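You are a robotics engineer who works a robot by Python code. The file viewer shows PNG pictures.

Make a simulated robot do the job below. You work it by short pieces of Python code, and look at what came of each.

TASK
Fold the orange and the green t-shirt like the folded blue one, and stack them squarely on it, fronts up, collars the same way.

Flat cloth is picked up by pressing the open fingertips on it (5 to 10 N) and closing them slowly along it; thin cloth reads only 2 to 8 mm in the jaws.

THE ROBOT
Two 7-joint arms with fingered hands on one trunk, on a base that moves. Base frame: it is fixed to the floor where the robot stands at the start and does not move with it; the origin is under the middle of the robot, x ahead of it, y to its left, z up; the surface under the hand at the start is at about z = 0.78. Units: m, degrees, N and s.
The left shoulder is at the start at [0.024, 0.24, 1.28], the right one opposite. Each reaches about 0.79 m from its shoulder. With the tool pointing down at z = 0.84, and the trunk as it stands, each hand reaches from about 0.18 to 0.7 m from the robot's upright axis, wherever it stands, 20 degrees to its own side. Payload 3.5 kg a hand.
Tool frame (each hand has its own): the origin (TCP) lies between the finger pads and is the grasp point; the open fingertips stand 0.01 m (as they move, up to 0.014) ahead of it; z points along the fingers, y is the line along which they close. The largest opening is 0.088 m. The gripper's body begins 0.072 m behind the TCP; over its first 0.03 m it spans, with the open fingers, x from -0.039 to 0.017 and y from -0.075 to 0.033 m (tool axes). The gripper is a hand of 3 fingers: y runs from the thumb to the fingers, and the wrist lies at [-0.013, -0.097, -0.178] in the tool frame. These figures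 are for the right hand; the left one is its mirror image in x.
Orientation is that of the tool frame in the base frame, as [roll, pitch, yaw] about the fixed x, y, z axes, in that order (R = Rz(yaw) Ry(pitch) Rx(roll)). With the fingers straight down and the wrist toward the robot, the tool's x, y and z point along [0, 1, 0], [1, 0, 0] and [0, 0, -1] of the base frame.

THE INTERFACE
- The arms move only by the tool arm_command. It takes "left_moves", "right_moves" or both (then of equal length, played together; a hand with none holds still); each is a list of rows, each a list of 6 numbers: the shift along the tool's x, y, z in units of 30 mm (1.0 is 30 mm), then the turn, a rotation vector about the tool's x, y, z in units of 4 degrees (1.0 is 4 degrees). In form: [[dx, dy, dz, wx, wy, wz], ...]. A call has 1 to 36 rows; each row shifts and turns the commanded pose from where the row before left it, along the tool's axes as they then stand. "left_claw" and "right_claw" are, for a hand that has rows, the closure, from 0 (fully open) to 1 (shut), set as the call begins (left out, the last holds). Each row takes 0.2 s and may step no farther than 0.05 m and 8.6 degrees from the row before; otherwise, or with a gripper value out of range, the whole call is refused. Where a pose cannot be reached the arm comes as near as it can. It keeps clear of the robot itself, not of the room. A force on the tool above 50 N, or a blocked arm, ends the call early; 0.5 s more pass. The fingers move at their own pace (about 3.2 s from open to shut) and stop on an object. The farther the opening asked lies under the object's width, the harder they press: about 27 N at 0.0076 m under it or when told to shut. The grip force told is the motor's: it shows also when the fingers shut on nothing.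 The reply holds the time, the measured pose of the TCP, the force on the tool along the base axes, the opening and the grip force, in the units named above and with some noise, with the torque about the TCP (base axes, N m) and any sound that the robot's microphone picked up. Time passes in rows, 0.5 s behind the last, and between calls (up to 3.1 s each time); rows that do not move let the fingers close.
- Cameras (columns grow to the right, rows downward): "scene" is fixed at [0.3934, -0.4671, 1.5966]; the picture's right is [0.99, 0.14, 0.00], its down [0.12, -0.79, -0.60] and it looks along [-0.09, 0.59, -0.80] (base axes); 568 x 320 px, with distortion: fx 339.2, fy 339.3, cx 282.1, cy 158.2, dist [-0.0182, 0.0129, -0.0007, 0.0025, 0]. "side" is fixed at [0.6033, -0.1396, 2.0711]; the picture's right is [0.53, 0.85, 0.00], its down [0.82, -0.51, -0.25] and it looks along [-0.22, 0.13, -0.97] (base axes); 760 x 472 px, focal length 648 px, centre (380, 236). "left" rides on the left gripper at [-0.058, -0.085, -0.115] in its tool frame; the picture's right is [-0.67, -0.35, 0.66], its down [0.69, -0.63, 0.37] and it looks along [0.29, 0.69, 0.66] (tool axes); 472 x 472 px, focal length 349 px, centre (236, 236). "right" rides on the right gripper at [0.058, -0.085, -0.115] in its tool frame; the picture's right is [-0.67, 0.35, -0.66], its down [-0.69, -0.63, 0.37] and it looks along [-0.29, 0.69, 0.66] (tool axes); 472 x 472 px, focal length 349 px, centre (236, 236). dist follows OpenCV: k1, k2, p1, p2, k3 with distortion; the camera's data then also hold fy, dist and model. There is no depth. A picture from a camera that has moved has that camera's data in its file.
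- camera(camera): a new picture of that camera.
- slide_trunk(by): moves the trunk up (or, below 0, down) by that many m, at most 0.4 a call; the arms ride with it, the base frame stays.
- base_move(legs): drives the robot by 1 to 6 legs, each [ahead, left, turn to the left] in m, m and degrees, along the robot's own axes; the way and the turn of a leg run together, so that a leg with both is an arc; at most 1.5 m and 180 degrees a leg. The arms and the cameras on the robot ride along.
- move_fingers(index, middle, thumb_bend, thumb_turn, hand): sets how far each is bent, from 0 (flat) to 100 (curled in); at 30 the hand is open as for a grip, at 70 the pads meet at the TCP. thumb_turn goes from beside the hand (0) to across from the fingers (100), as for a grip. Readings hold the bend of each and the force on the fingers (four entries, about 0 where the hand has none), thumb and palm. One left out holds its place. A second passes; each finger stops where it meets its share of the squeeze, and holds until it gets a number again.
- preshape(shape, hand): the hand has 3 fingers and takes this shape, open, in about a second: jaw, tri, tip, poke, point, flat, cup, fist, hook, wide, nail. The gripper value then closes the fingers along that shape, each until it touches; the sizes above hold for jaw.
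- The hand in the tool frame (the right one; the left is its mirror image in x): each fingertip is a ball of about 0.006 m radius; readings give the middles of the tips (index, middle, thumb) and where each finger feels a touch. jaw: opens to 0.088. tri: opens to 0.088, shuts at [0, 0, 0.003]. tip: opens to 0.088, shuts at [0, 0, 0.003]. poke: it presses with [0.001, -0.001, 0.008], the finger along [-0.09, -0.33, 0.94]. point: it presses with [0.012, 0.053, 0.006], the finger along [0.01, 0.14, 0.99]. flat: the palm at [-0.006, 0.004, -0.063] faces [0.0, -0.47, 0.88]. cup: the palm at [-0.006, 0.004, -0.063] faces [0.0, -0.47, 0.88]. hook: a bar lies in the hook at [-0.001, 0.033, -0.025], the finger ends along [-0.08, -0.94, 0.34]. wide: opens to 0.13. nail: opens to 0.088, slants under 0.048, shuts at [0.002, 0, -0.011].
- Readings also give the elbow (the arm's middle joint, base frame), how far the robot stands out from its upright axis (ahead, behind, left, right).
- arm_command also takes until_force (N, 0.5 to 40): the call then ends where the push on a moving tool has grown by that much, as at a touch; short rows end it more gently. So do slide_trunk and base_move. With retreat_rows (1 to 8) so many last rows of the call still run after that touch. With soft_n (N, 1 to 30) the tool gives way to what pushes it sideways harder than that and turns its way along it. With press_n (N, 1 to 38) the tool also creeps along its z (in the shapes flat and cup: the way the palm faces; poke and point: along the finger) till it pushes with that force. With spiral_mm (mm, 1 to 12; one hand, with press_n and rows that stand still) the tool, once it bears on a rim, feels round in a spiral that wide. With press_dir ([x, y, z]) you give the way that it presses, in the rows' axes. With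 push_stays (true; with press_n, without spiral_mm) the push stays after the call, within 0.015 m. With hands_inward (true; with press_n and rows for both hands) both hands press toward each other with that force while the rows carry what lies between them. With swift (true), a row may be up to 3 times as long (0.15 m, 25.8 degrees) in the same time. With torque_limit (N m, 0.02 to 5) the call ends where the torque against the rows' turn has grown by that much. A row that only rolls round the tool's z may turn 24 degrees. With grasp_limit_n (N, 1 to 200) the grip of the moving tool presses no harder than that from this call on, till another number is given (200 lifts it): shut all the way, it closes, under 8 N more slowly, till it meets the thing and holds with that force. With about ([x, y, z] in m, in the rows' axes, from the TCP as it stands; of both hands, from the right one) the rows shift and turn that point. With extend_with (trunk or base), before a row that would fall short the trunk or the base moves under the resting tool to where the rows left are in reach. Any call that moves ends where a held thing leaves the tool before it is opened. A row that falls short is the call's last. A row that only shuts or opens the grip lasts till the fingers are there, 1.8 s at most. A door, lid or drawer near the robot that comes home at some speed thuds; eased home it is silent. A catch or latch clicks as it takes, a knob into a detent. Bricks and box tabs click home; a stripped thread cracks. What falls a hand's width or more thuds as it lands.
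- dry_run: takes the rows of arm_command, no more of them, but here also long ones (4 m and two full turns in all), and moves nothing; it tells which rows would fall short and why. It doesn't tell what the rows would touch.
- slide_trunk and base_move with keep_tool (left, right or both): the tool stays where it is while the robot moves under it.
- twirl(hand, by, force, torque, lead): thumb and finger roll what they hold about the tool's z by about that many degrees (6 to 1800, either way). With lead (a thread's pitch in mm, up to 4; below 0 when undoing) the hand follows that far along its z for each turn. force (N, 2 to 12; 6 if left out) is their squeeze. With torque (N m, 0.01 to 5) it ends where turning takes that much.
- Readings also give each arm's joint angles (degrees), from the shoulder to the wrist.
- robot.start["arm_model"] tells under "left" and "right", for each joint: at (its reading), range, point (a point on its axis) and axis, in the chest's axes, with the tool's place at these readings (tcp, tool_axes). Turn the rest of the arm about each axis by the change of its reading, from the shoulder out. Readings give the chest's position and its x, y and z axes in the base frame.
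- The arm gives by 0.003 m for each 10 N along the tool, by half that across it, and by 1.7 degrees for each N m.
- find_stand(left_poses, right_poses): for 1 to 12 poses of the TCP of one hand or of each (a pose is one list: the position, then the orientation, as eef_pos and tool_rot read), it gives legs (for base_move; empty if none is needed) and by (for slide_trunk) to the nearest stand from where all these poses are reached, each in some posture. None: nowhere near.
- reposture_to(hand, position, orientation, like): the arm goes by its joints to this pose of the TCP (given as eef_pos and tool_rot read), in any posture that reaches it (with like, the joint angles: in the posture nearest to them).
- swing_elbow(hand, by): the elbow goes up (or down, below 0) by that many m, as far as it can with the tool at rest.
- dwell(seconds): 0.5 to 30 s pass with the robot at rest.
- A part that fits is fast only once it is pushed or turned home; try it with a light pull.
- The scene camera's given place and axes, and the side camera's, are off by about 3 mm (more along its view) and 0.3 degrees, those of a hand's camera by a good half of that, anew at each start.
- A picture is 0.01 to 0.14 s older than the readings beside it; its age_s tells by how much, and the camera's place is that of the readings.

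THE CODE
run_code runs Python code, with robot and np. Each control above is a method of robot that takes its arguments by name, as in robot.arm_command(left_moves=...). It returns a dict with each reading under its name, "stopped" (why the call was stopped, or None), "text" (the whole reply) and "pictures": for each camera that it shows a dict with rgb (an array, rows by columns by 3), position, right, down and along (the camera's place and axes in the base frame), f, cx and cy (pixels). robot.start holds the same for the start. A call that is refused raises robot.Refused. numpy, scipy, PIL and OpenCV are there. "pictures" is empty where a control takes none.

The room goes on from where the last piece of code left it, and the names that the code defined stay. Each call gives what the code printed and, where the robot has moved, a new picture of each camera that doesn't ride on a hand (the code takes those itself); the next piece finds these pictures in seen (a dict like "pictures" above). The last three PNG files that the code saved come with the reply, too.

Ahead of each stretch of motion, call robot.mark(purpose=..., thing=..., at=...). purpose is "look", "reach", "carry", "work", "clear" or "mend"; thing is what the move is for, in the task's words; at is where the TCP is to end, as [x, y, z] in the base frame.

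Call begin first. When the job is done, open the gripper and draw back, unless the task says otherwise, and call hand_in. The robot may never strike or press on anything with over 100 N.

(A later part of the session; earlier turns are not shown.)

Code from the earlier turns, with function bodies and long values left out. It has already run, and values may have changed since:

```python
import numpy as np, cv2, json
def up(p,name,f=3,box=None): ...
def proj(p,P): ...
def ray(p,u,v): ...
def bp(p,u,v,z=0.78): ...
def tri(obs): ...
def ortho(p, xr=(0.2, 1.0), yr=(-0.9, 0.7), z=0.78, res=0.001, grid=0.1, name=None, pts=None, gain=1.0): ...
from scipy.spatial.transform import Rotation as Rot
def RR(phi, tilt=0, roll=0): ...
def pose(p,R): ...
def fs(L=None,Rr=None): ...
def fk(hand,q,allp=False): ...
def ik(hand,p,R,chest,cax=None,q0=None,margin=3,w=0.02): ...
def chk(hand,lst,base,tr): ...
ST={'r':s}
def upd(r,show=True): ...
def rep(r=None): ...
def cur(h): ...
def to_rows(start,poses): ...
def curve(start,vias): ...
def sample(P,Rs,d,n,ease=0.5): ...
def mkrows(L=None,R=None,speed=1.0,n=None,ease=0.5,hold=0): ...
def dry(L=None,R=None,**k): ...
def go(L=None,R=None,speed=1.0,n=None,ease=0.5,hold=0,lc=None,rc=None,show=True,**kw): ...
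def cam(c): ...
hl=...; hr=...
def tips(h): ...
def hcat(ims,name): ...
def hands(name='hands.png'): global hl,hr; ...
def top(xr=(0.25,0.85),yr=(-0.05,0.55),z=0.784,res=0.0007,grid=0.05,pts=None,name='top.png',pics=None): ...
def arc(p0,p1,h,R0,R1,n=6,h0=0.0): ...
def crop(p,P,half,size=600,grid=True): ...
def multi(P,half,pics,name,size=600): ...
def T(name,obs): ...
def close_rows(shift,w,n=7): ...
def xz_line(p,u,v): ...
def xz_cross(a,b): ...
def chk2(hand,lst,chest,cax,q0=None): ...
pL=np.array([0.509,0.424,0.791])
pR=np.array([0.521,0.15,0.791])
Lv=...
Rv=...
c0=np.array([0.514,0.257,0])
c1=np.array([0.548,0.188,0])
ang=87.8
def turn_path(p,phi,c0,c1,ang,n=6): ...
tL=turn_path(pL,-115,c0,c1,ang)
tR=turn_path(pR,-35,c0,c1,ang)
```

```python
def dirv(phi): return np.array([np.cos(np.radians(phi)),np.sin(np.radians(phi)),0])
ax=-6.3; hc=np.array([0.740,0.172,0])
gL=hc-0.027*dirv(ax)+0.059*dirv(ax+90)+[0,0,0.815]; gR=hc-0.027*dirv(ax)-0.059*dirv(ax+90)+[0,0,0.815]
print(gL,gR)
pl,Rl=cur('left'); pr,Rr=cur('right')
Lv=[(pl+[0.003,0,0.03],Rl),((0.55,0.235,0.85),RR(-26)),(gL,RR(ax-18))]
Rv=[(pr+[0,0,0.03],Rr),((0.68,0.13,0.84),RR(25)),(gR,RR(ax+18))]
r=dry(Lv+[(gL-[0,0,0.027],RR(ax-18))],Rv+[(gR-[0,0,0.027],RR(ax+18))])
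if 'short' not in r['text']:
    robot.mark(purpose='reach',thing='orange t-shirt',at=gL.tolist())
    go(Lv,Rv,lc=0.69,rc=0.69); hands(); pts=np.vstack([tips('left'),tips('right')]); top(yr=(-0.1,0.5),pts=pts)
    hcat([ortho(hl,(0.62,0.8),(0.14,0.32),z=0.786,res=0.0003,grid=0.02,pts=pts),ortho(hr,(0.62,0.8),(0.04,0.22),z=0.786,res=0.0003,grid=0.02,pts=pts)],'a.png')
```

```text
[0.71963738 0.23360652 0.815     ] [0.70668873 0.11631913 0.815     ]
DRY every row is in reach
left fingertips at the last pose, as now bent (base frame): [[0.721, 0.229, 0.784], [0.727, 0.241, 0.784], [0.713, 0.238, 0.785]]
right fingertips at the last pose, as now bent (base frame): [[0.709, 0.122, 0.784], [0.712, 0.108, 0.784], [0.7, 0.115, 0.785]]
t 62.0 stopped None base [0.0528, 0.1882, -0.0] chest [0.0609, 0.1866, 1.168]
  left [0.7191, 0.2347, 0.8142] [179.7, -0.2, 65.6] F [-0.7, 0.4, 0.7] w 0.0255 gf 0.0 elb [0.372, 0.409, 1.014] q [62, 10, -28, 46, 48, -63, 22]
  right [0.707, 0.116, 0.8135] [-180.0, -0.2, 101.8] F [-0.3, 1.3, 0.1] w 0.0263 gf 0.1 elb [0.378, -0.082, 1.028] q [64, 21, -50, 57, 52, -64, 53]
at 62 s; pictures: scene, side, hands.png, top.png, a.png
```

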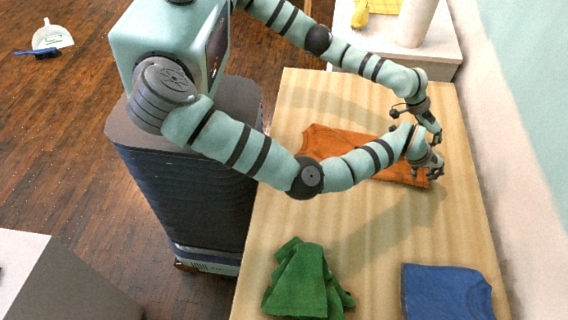

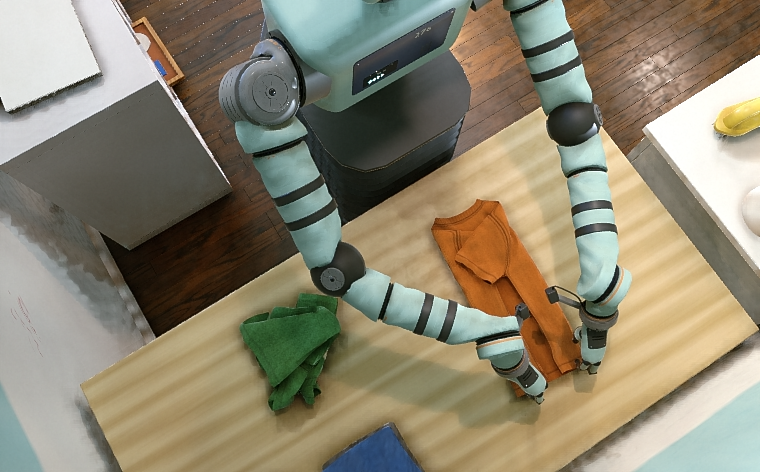

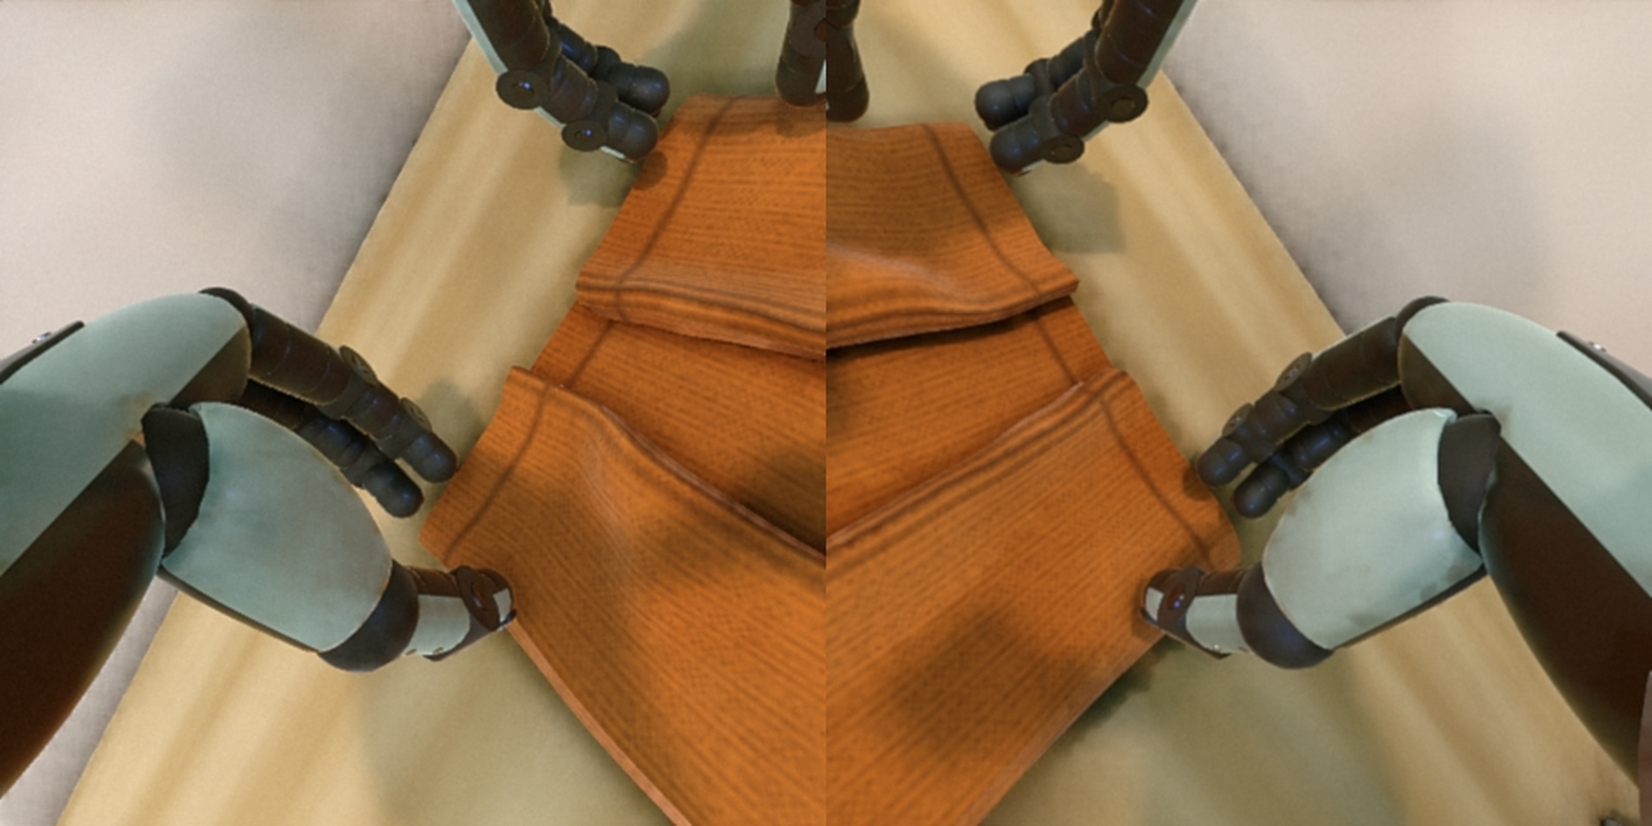

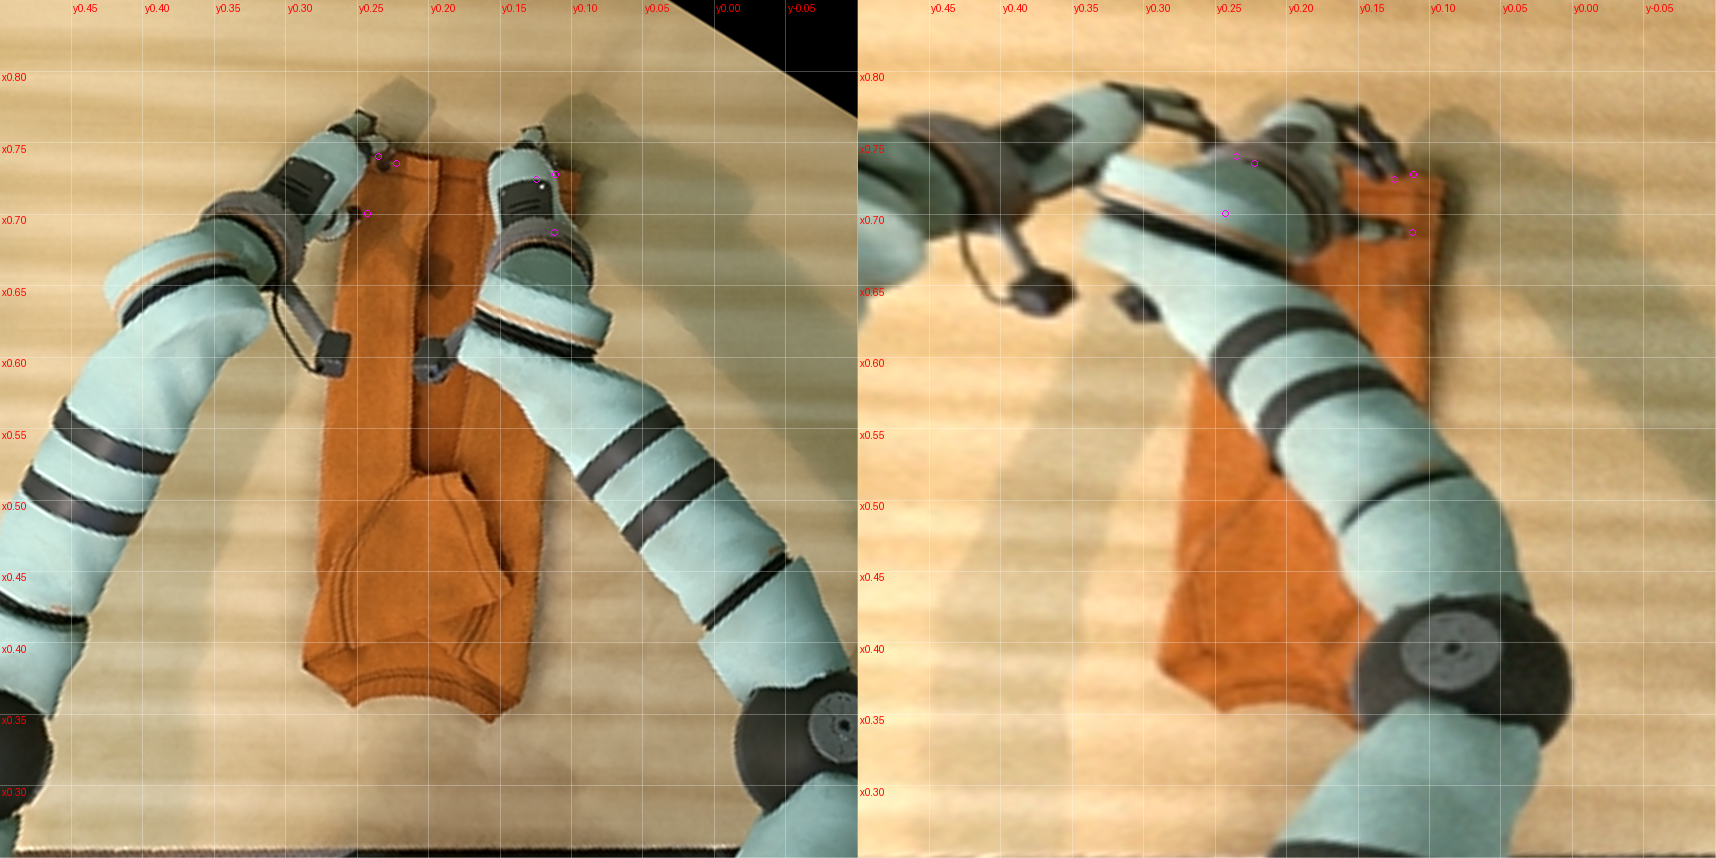

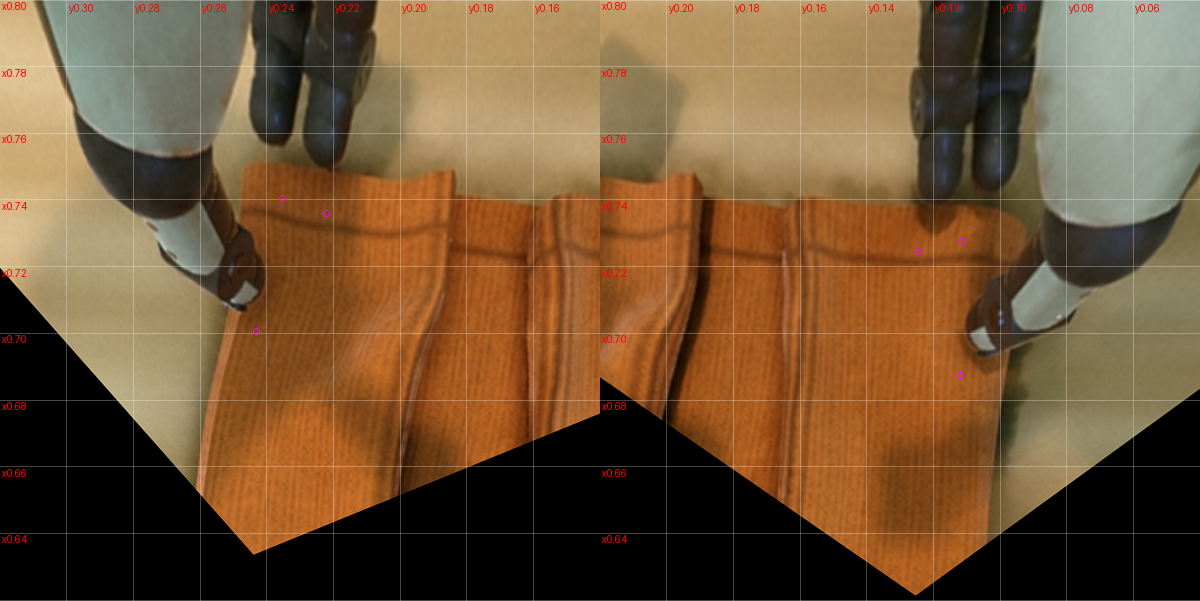

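```python
def pinch(gL=None,RL=None,gR=None,RRt=None,shL=0,shR=0,press=7,zc=0.7897):
    L=[(np.r_[gL[:2],zc+0.008],RL),(np.r_[gL[:2],zc],RL)] if gL is not None else None
    R=[(np.r_[gR[:2],zc+0.008],RRt),(np.r_[gR[:2],zc],RRt)] if gR is not None else None
    go(L,R,n=4,ease=1.0)
    kw={}; r=ST['r']
    n=int(np.ceil(max(r[h+'_gripper_width'] for h,g in (('left',gL),('right',gR)) if g is not None)/0.0055))+2
    if gL is not None: kw.update(left_moves=close_rows(shL,r['left_gripper_width'],n),left_claw=1)
    if gR is not None: kw.update(right_moves=close_rows(shR,r['right_gripper_width'],n),right_claw=1)
    return upd(robot.arm_command(press_n=press,**kw))
robot.mark(purpose='work',thing='orange t-shirt',at=[0.711,0.236,0.791])
pinch(np.array([0.7215,0.2305]),RR(ax-18),np.array([0.709,0.116]),RR(ax+18),-0.011,-0.011)
hands()
```

```text
t 63.2 stopped None base [0.0528, 0.1882, -0.0] chest [0.0581, 0.1866, 1.1684]
  left [0.7215, 0.2307, 0.7933] [179.9, 0.0, 66.2] F [0.4, 1.5, 8.1] w 0.0263 gf 0.0 elb [0.375, 0.392, 1.022] q [64, 7, -29, 36, 47, -56, 18]
  right [0.7086, 0.1164, 0.7928] [179.7, -0.2, 101.8] F [1.6, 1.2, 6.2] w 0.0268 gf 0.0 elb [0.377, -0.07, 1.024] q [64, 18, -51, 51, 50, -59, 50]
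t 65.1 stopped None base [0.0527, 0.1882, -0.0] chest [0.0587, 0.1866, 1.1681]
  left [0.7114, 0.2346, 0.794] [-180.0, 0.1, 66.2] F [-0.8, -0.1, 6.9] w 0.0 gf 27.1 elb [0.367, 0.407, 1.007] q [61, 9, -28, 44, 46, -60, 22]
  right [0.6981, 0.1147, 0.793] [179.9, -0.2, 101.8] F [-1.2, 1.2, 5.9] w 0.0 gf 27.5 elb [0.372, -0.082, 1.017] q [62, 20, -51, 56, 50, -62, 53]
at 66 s; pictures: scene, side, hands.png
```

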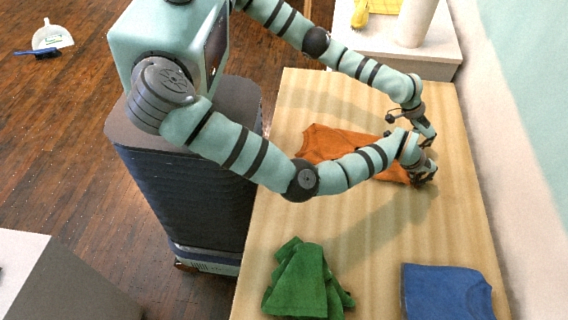

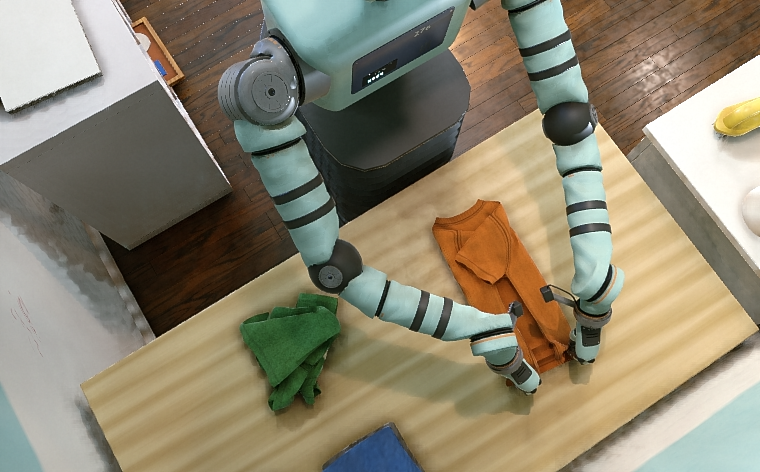

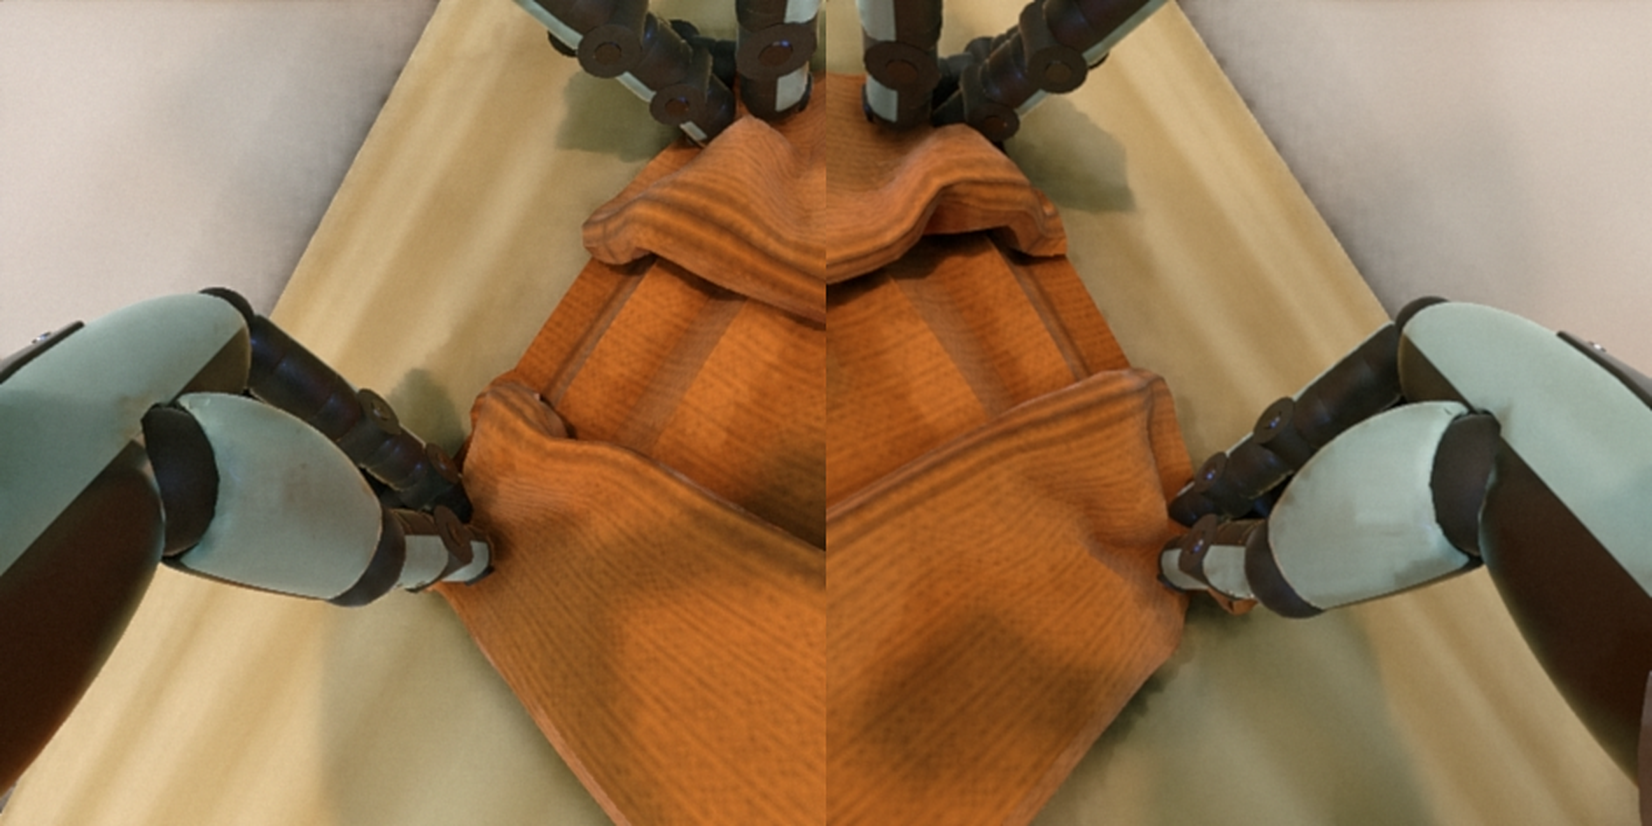

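```python
ax=-5.7
def pitch(R,deg,ax): return Rot.from_rotvec(-np.radians(deg)*dirv(ax+90))*R
pl,Rl=cur('left'); pr,Rr=cur('right')
d=-0.279*dirv(ax)+[0,0,0.036]
Lv=arc(pl,pl+d,0.105,Rl,pitch(Rl,15,ax)); Rv=arc(pr,pr+d+[0,0,0.001],0.105,Rr,pitch(Rr,15,ax))
print(Lv[-1][0],Rv[-1][0])
r=dry(Lv,Rv,speed=0.6)
if 'short' not in r['text']:
    robot.mark(purpose='work',thing='orange t-shirt',at=Lv[-1][0].tolist())
    go(Lv,Rv,speed=0.6); hands(); top(yr=(-0.1,0.5),pts=[cur('left')[0],cur('right')[0]])
```

```text
[0.4337795  0.26231021 0.83      ] [0.4204795  0.14241021 0.83      ]
DRY every row is in reach
left fingertips at the last pose, as now bent (base frame): [[0.436, 0.258, 0.824], [0.441, 0.271, 0.825], [0.429, 0.267, 0.822]]
right fingertips at the last pose, as now bent (base frame): [[0.421, 0.148, 0.825], [0.424, 0.134, 0.827], [0.413, 0.139, 0.823]]
t 73.0 stopped None base [0.0527, 0.1882, -0.0] chest [0.0583, 0.1869, 1.1677]
  left [0.434, 0.2633, 0.8275] [165.9, -4.2, 66.8] F [-2.2, 1.3, -1.0] w 0.0 gf 27.1 elb [0.149, 0.542, 0.889] q [12, 27, -41, 131, 19, -85, 55]
  right [0.4201, 0.1421, 0.8277] [166.0, 4.6, 101.3] F [-0.4, -0.4, 0.6] w 0.0 gf 27.4 elb [0.263, -0.168, 0.934] q [36, 31, -69, 129, 24, -113, 105]
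at 73 s; pictures: scene, side, hands.png, top.png
```

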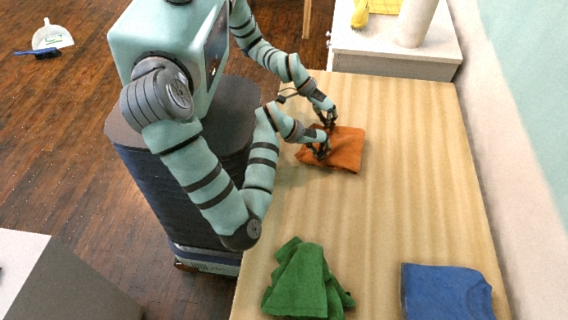

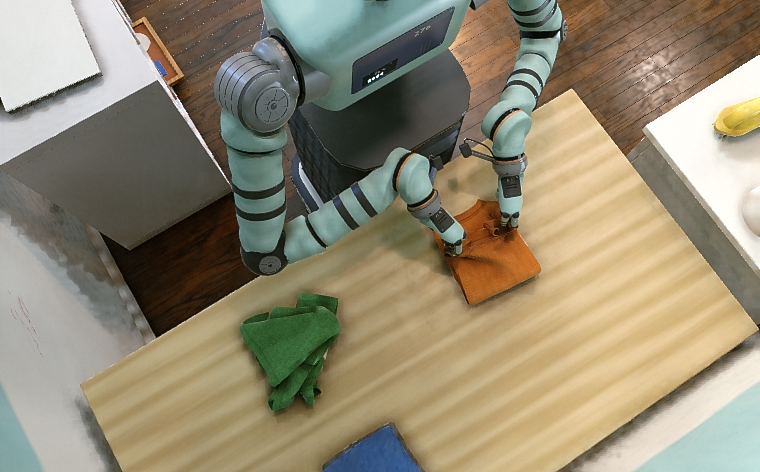

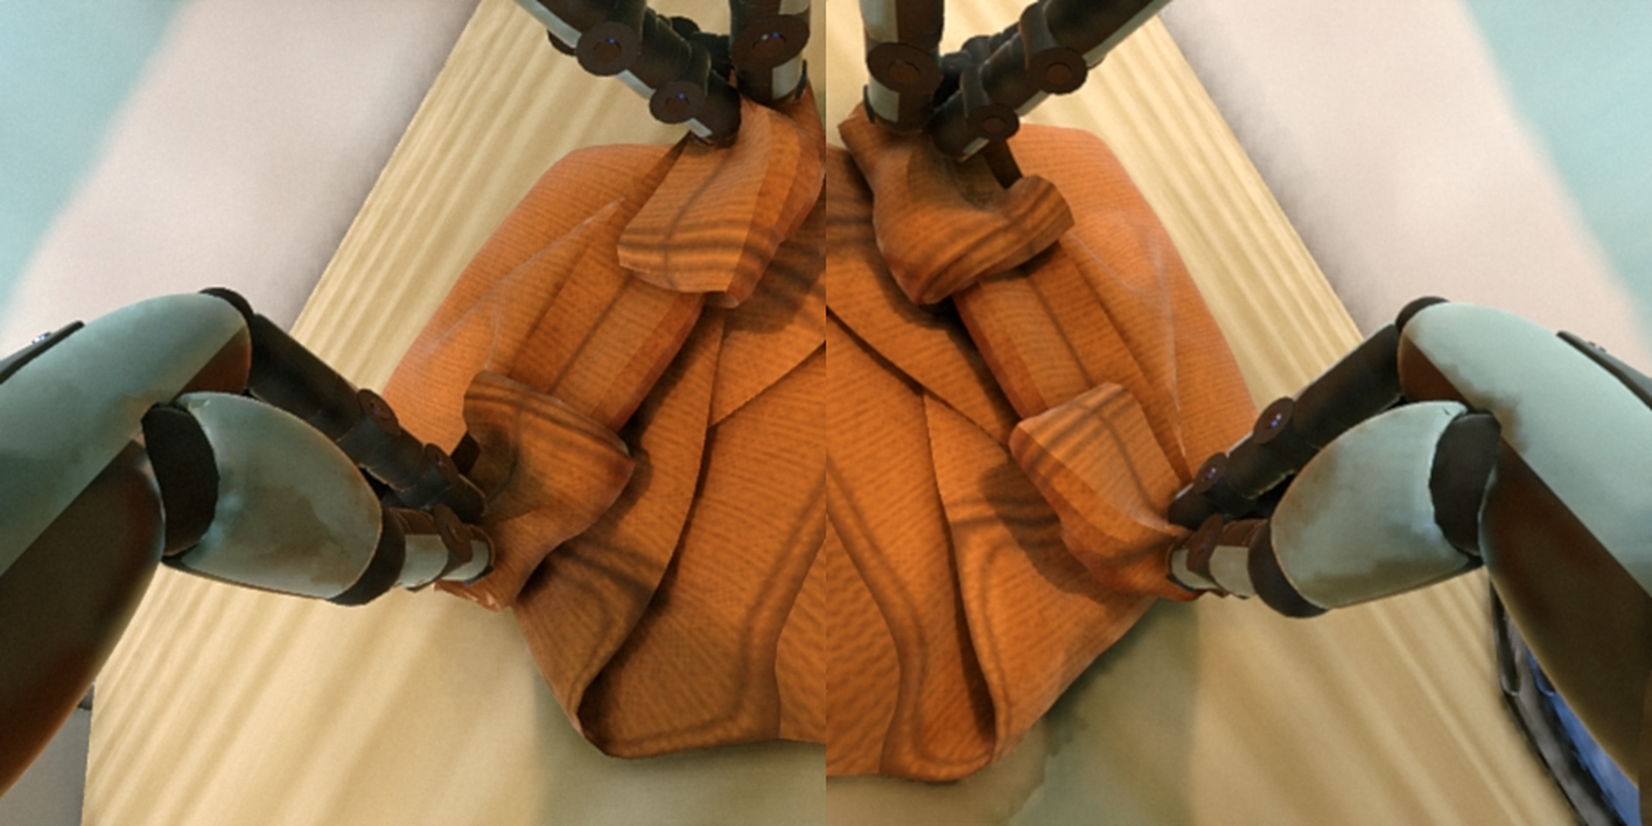

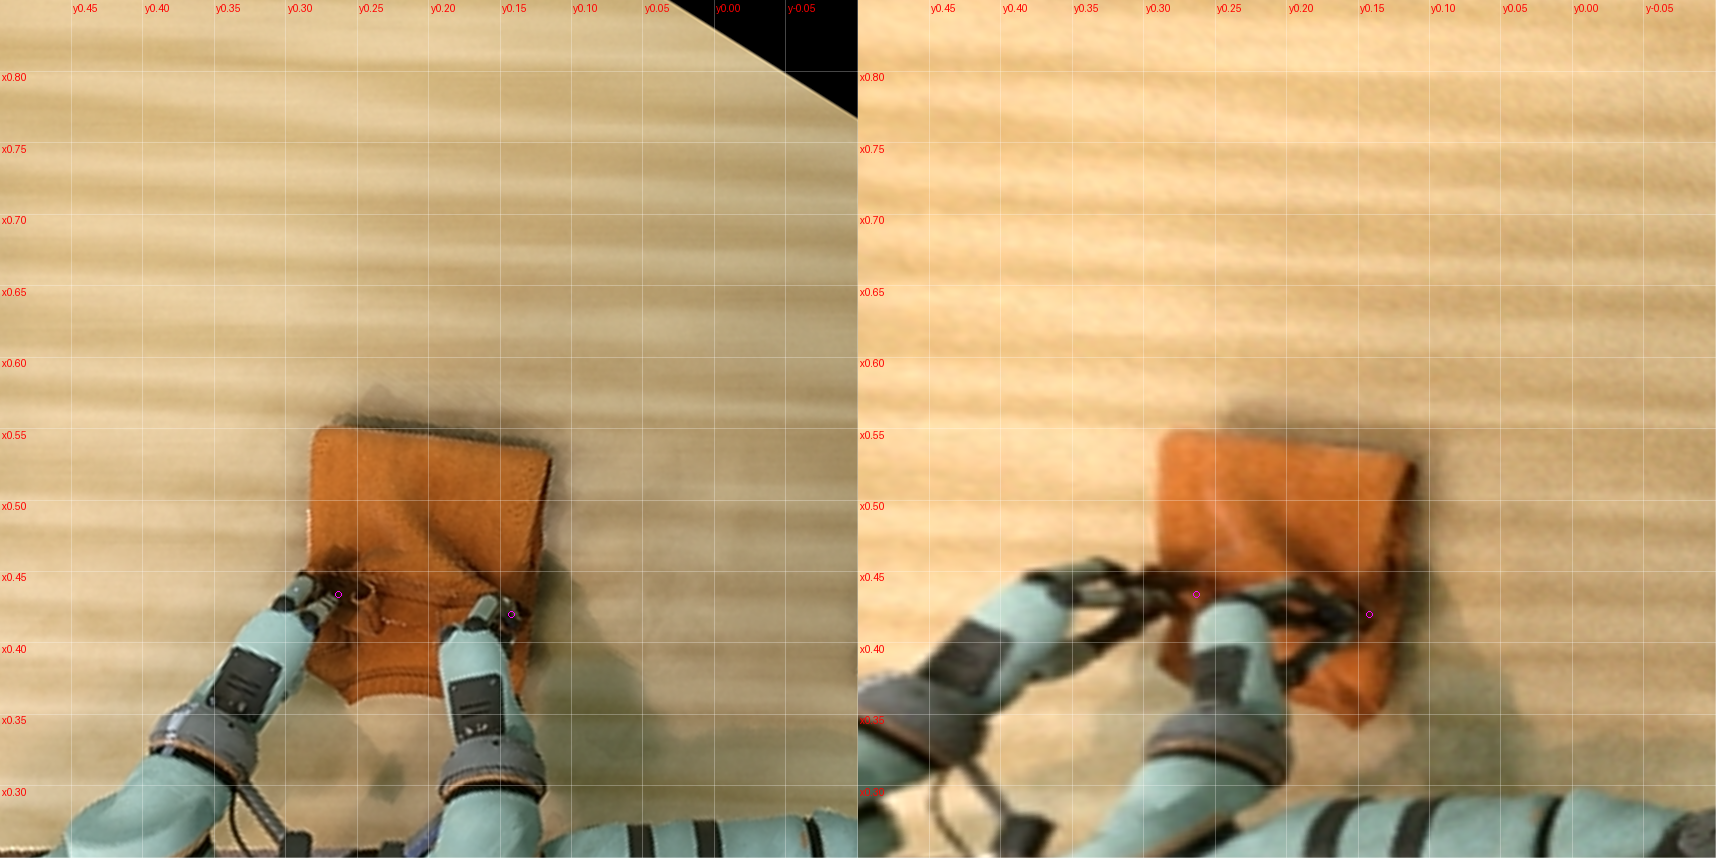

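```python
pl,Rl=cur('left'); pr,Rr=cur('right'); a=dirv(ax)
RL0,RR0=RR(ax-18),RR(ax+18)
go([(pl+0.014*a+[0,0,0.004],Rl),(pl+0.024*a+[0,0,-0.008],pitch(RL0,5,ax))],[(pr+0.014*a+[0,0,0.004],Rr),(pr+0.024*a+[0,0,-0.008],pitch(RR0,5,ax))],n=5)
top(yr=(-0.1,0.5),pts=[cur('left')[0],cur('right')[0]]); hands()
```

```text
t 74.8 stopped None base [0.0528, 0.1882, -0.0] chest [0.0586, 0.1867, 1.1679]
  left [0.4579, 0.261, 0.8207] [175.2, -1.9, 66.2] F [-1.6, 0.8, 0.8] w 0.0 gf 27.1 elb [0.187, 0.52, 0.89] q [18, 23, -36, 124, 35, -95, 55]
  right [0.4445, 0.1401, 0.82] [175.0, 1.5, 102.2] F [-1.2, 1.5, 0.9] w 0.0 gf 27.0 elb [0.284, -0.172, 0.951] q [40, 33, -63, 124, 38, -107, 101]
at 75 s; pictures: scene, side, top.png, hands.png
```

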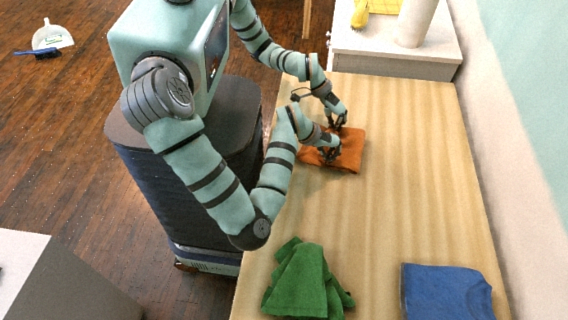

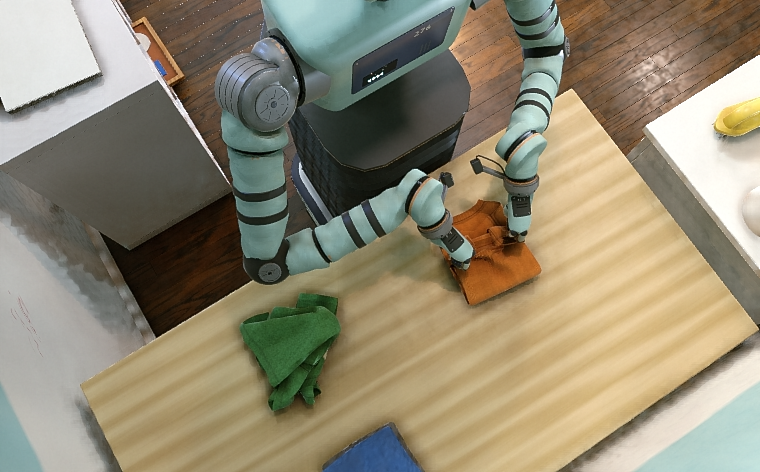

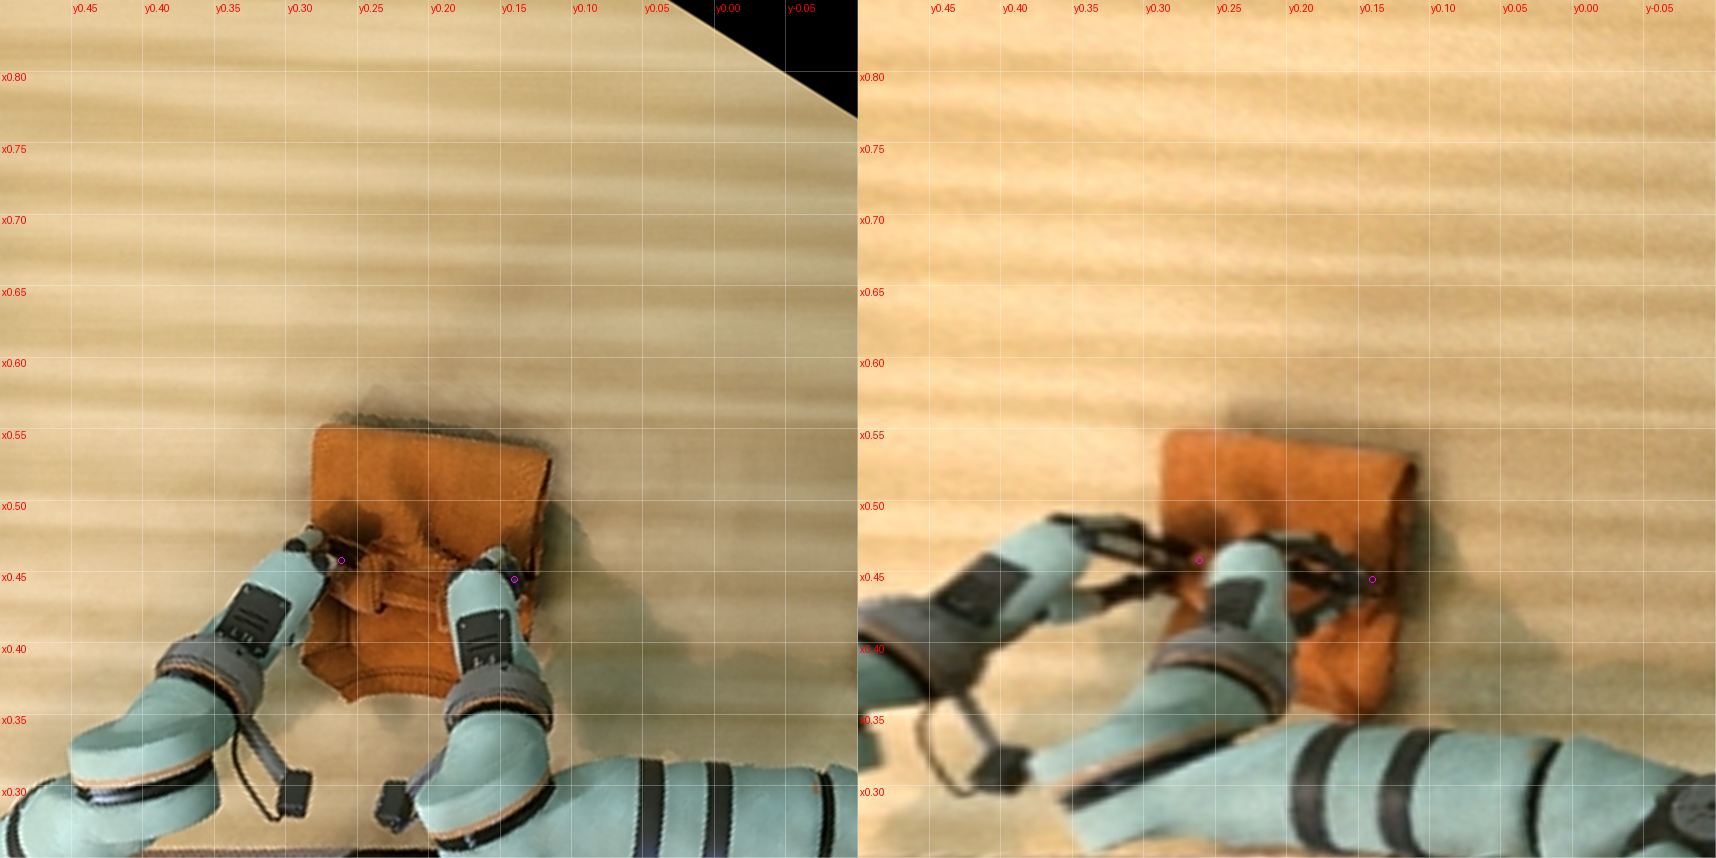

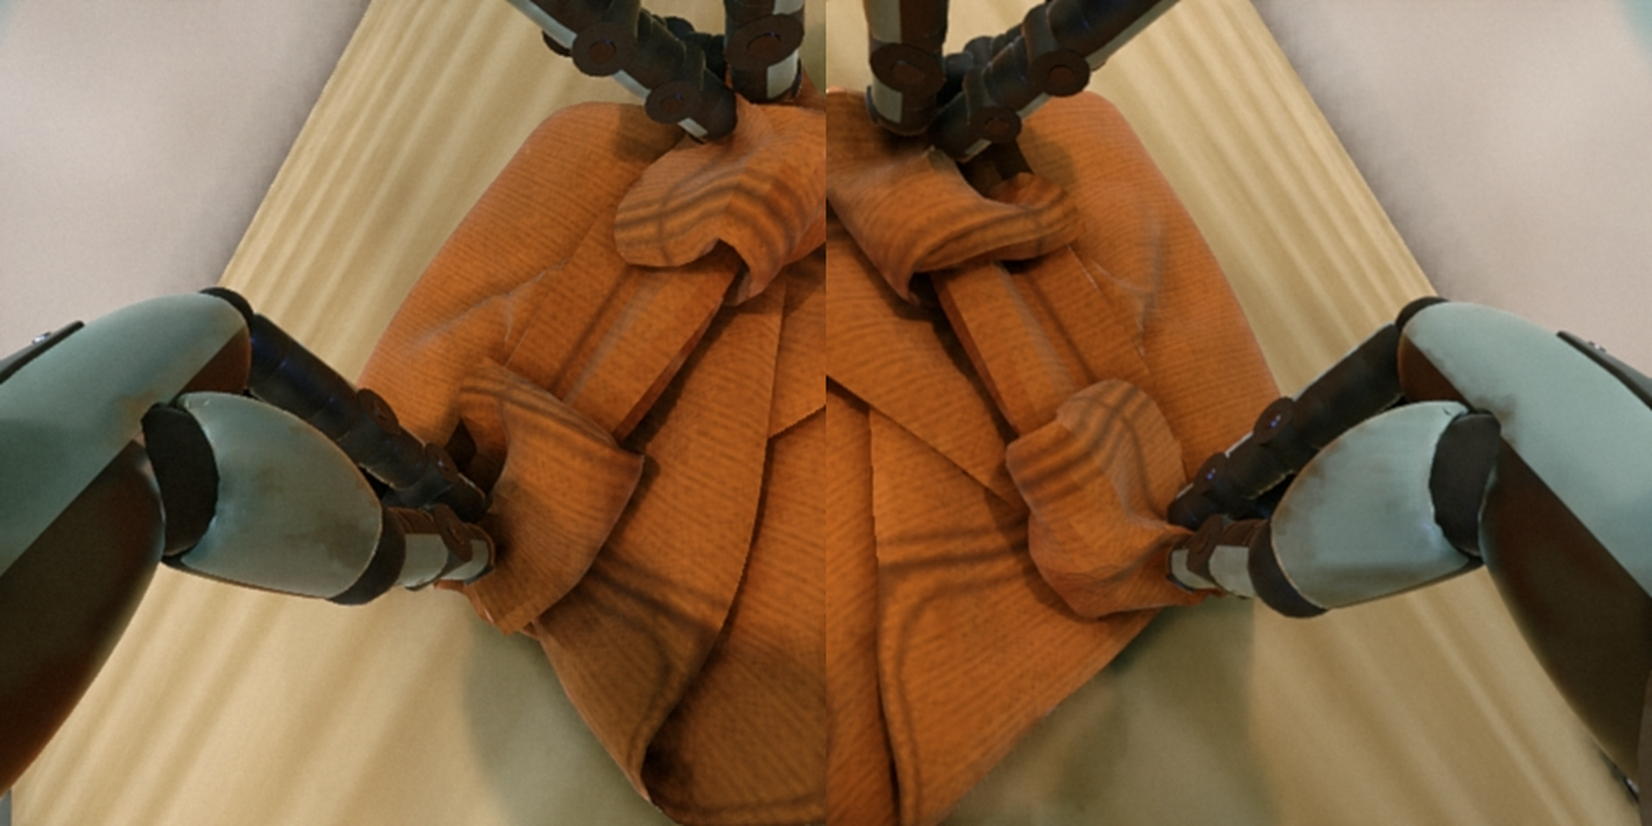

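```python
pl,Rl=cur('left'); pr,Rr=cur('right')
def Z3(p,z): return np.array([p[0],p[1],z])
go([(Z3(pl-0.02*a,0.817),pitch(RL0,3,ax))],[(Z3(pr-0.02*a,0.817),pitch(RR0,3,ax))],n=2,show=False)
go([(Z3(pl-0.021*a,0.812),RL0)],[(Z3(pr-0.021*a,0.812),RR0)],n=2,lc=0.8,rc=0.8,show=False)
lat=dirv(ax+90)
Lv=[(Z3(pl-0.05*a-0.005*lat,0.8085),RL0),(Z3(pl-0.08*a-0.008*lat,0.807),RL0),(Z3(pl-0.108*a-0.008*lat,0.806),RL0),(Z3(pl-0.10*a,0.85),RL0)]
Rv=[(Z3(pr-0.05*a+0.002*lat,0.8085),RR0),(Z3(pr-0.08*a+0.002*lat,0.807),RR0),(Z3(pr-0.108*a+0.002*lat,0.806),RR0),(Z3(pr-0.10*a-0.01*lat,0.85),RR0)]
r=dry(Lv,Rv,speed=0.5)
```

```text
DRY every row is in reach
left fingertips at the last pose, as now bent (base frame): [[0.37, 0.261, 0.846], [0.376, 0.273, 0.846], [0.343, 0.278, 0.847]]
right fingertips at the last pose, as now bent (base frame): [[0.359, 0.149, 0.847], [0.361, 0.135, 0.847], [0.329, 0.137, 0.848]]
at 77 s; pictures: scene, side
```

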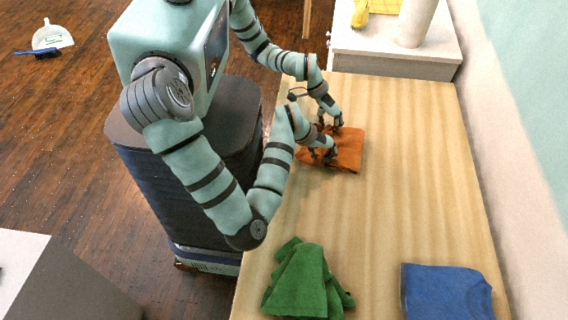

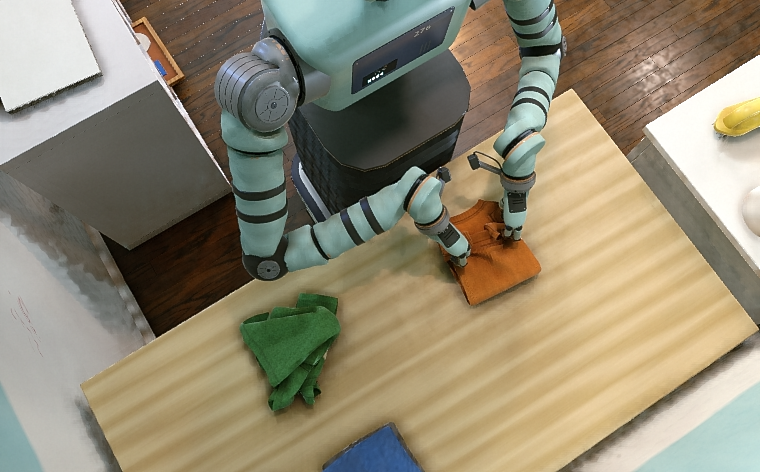

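```python
Lv[-1]=(Z3(pl-0.085*a+0.01*lat,0.85),RL0); Rv[-1]=(Z3(pr-0.085*a-0.015*lat,0.85),RR0)
Lv.insert(3,(Z3(pl-0.11*a-0.004*lat,0.828),RL0)); Rv.insert(3,(Z3(pr-0.11*a-0.002*lat,0.828),RR0))
go(Lv,Rv,speed=0.5); top(yr=(-0.1,0.5),z=0.795,pts=[cur('left')[0],cur('right')[0]]); hands()
```

```text
t 79.2 stopped None base [0.0527, 0.1882, -0.0] chest [0.0585, 0.1867, 1.1682]
  left [0.3749, 0.2791, 0.8491] [179.9, 0.2, 66.4] F [-1.1, -0.9, 0.3] w 0.02 gf 0.1 elb [0.132, 0.518, 0.878] q [8, 21, -35, 140, 43, -114, 60]
  right [0.3592, 0.1345, 0.8495] [-179.8, 0.2, 102.3] F [-2.0, 0.5, 0.7] w 0.0169 gf 0.0 elb [0.232, -0.158, 0.912] q [28, 28, -59, 139, 48, -131, 108]
at 79 s; pictures: scene, side, top.png, hands.png
```

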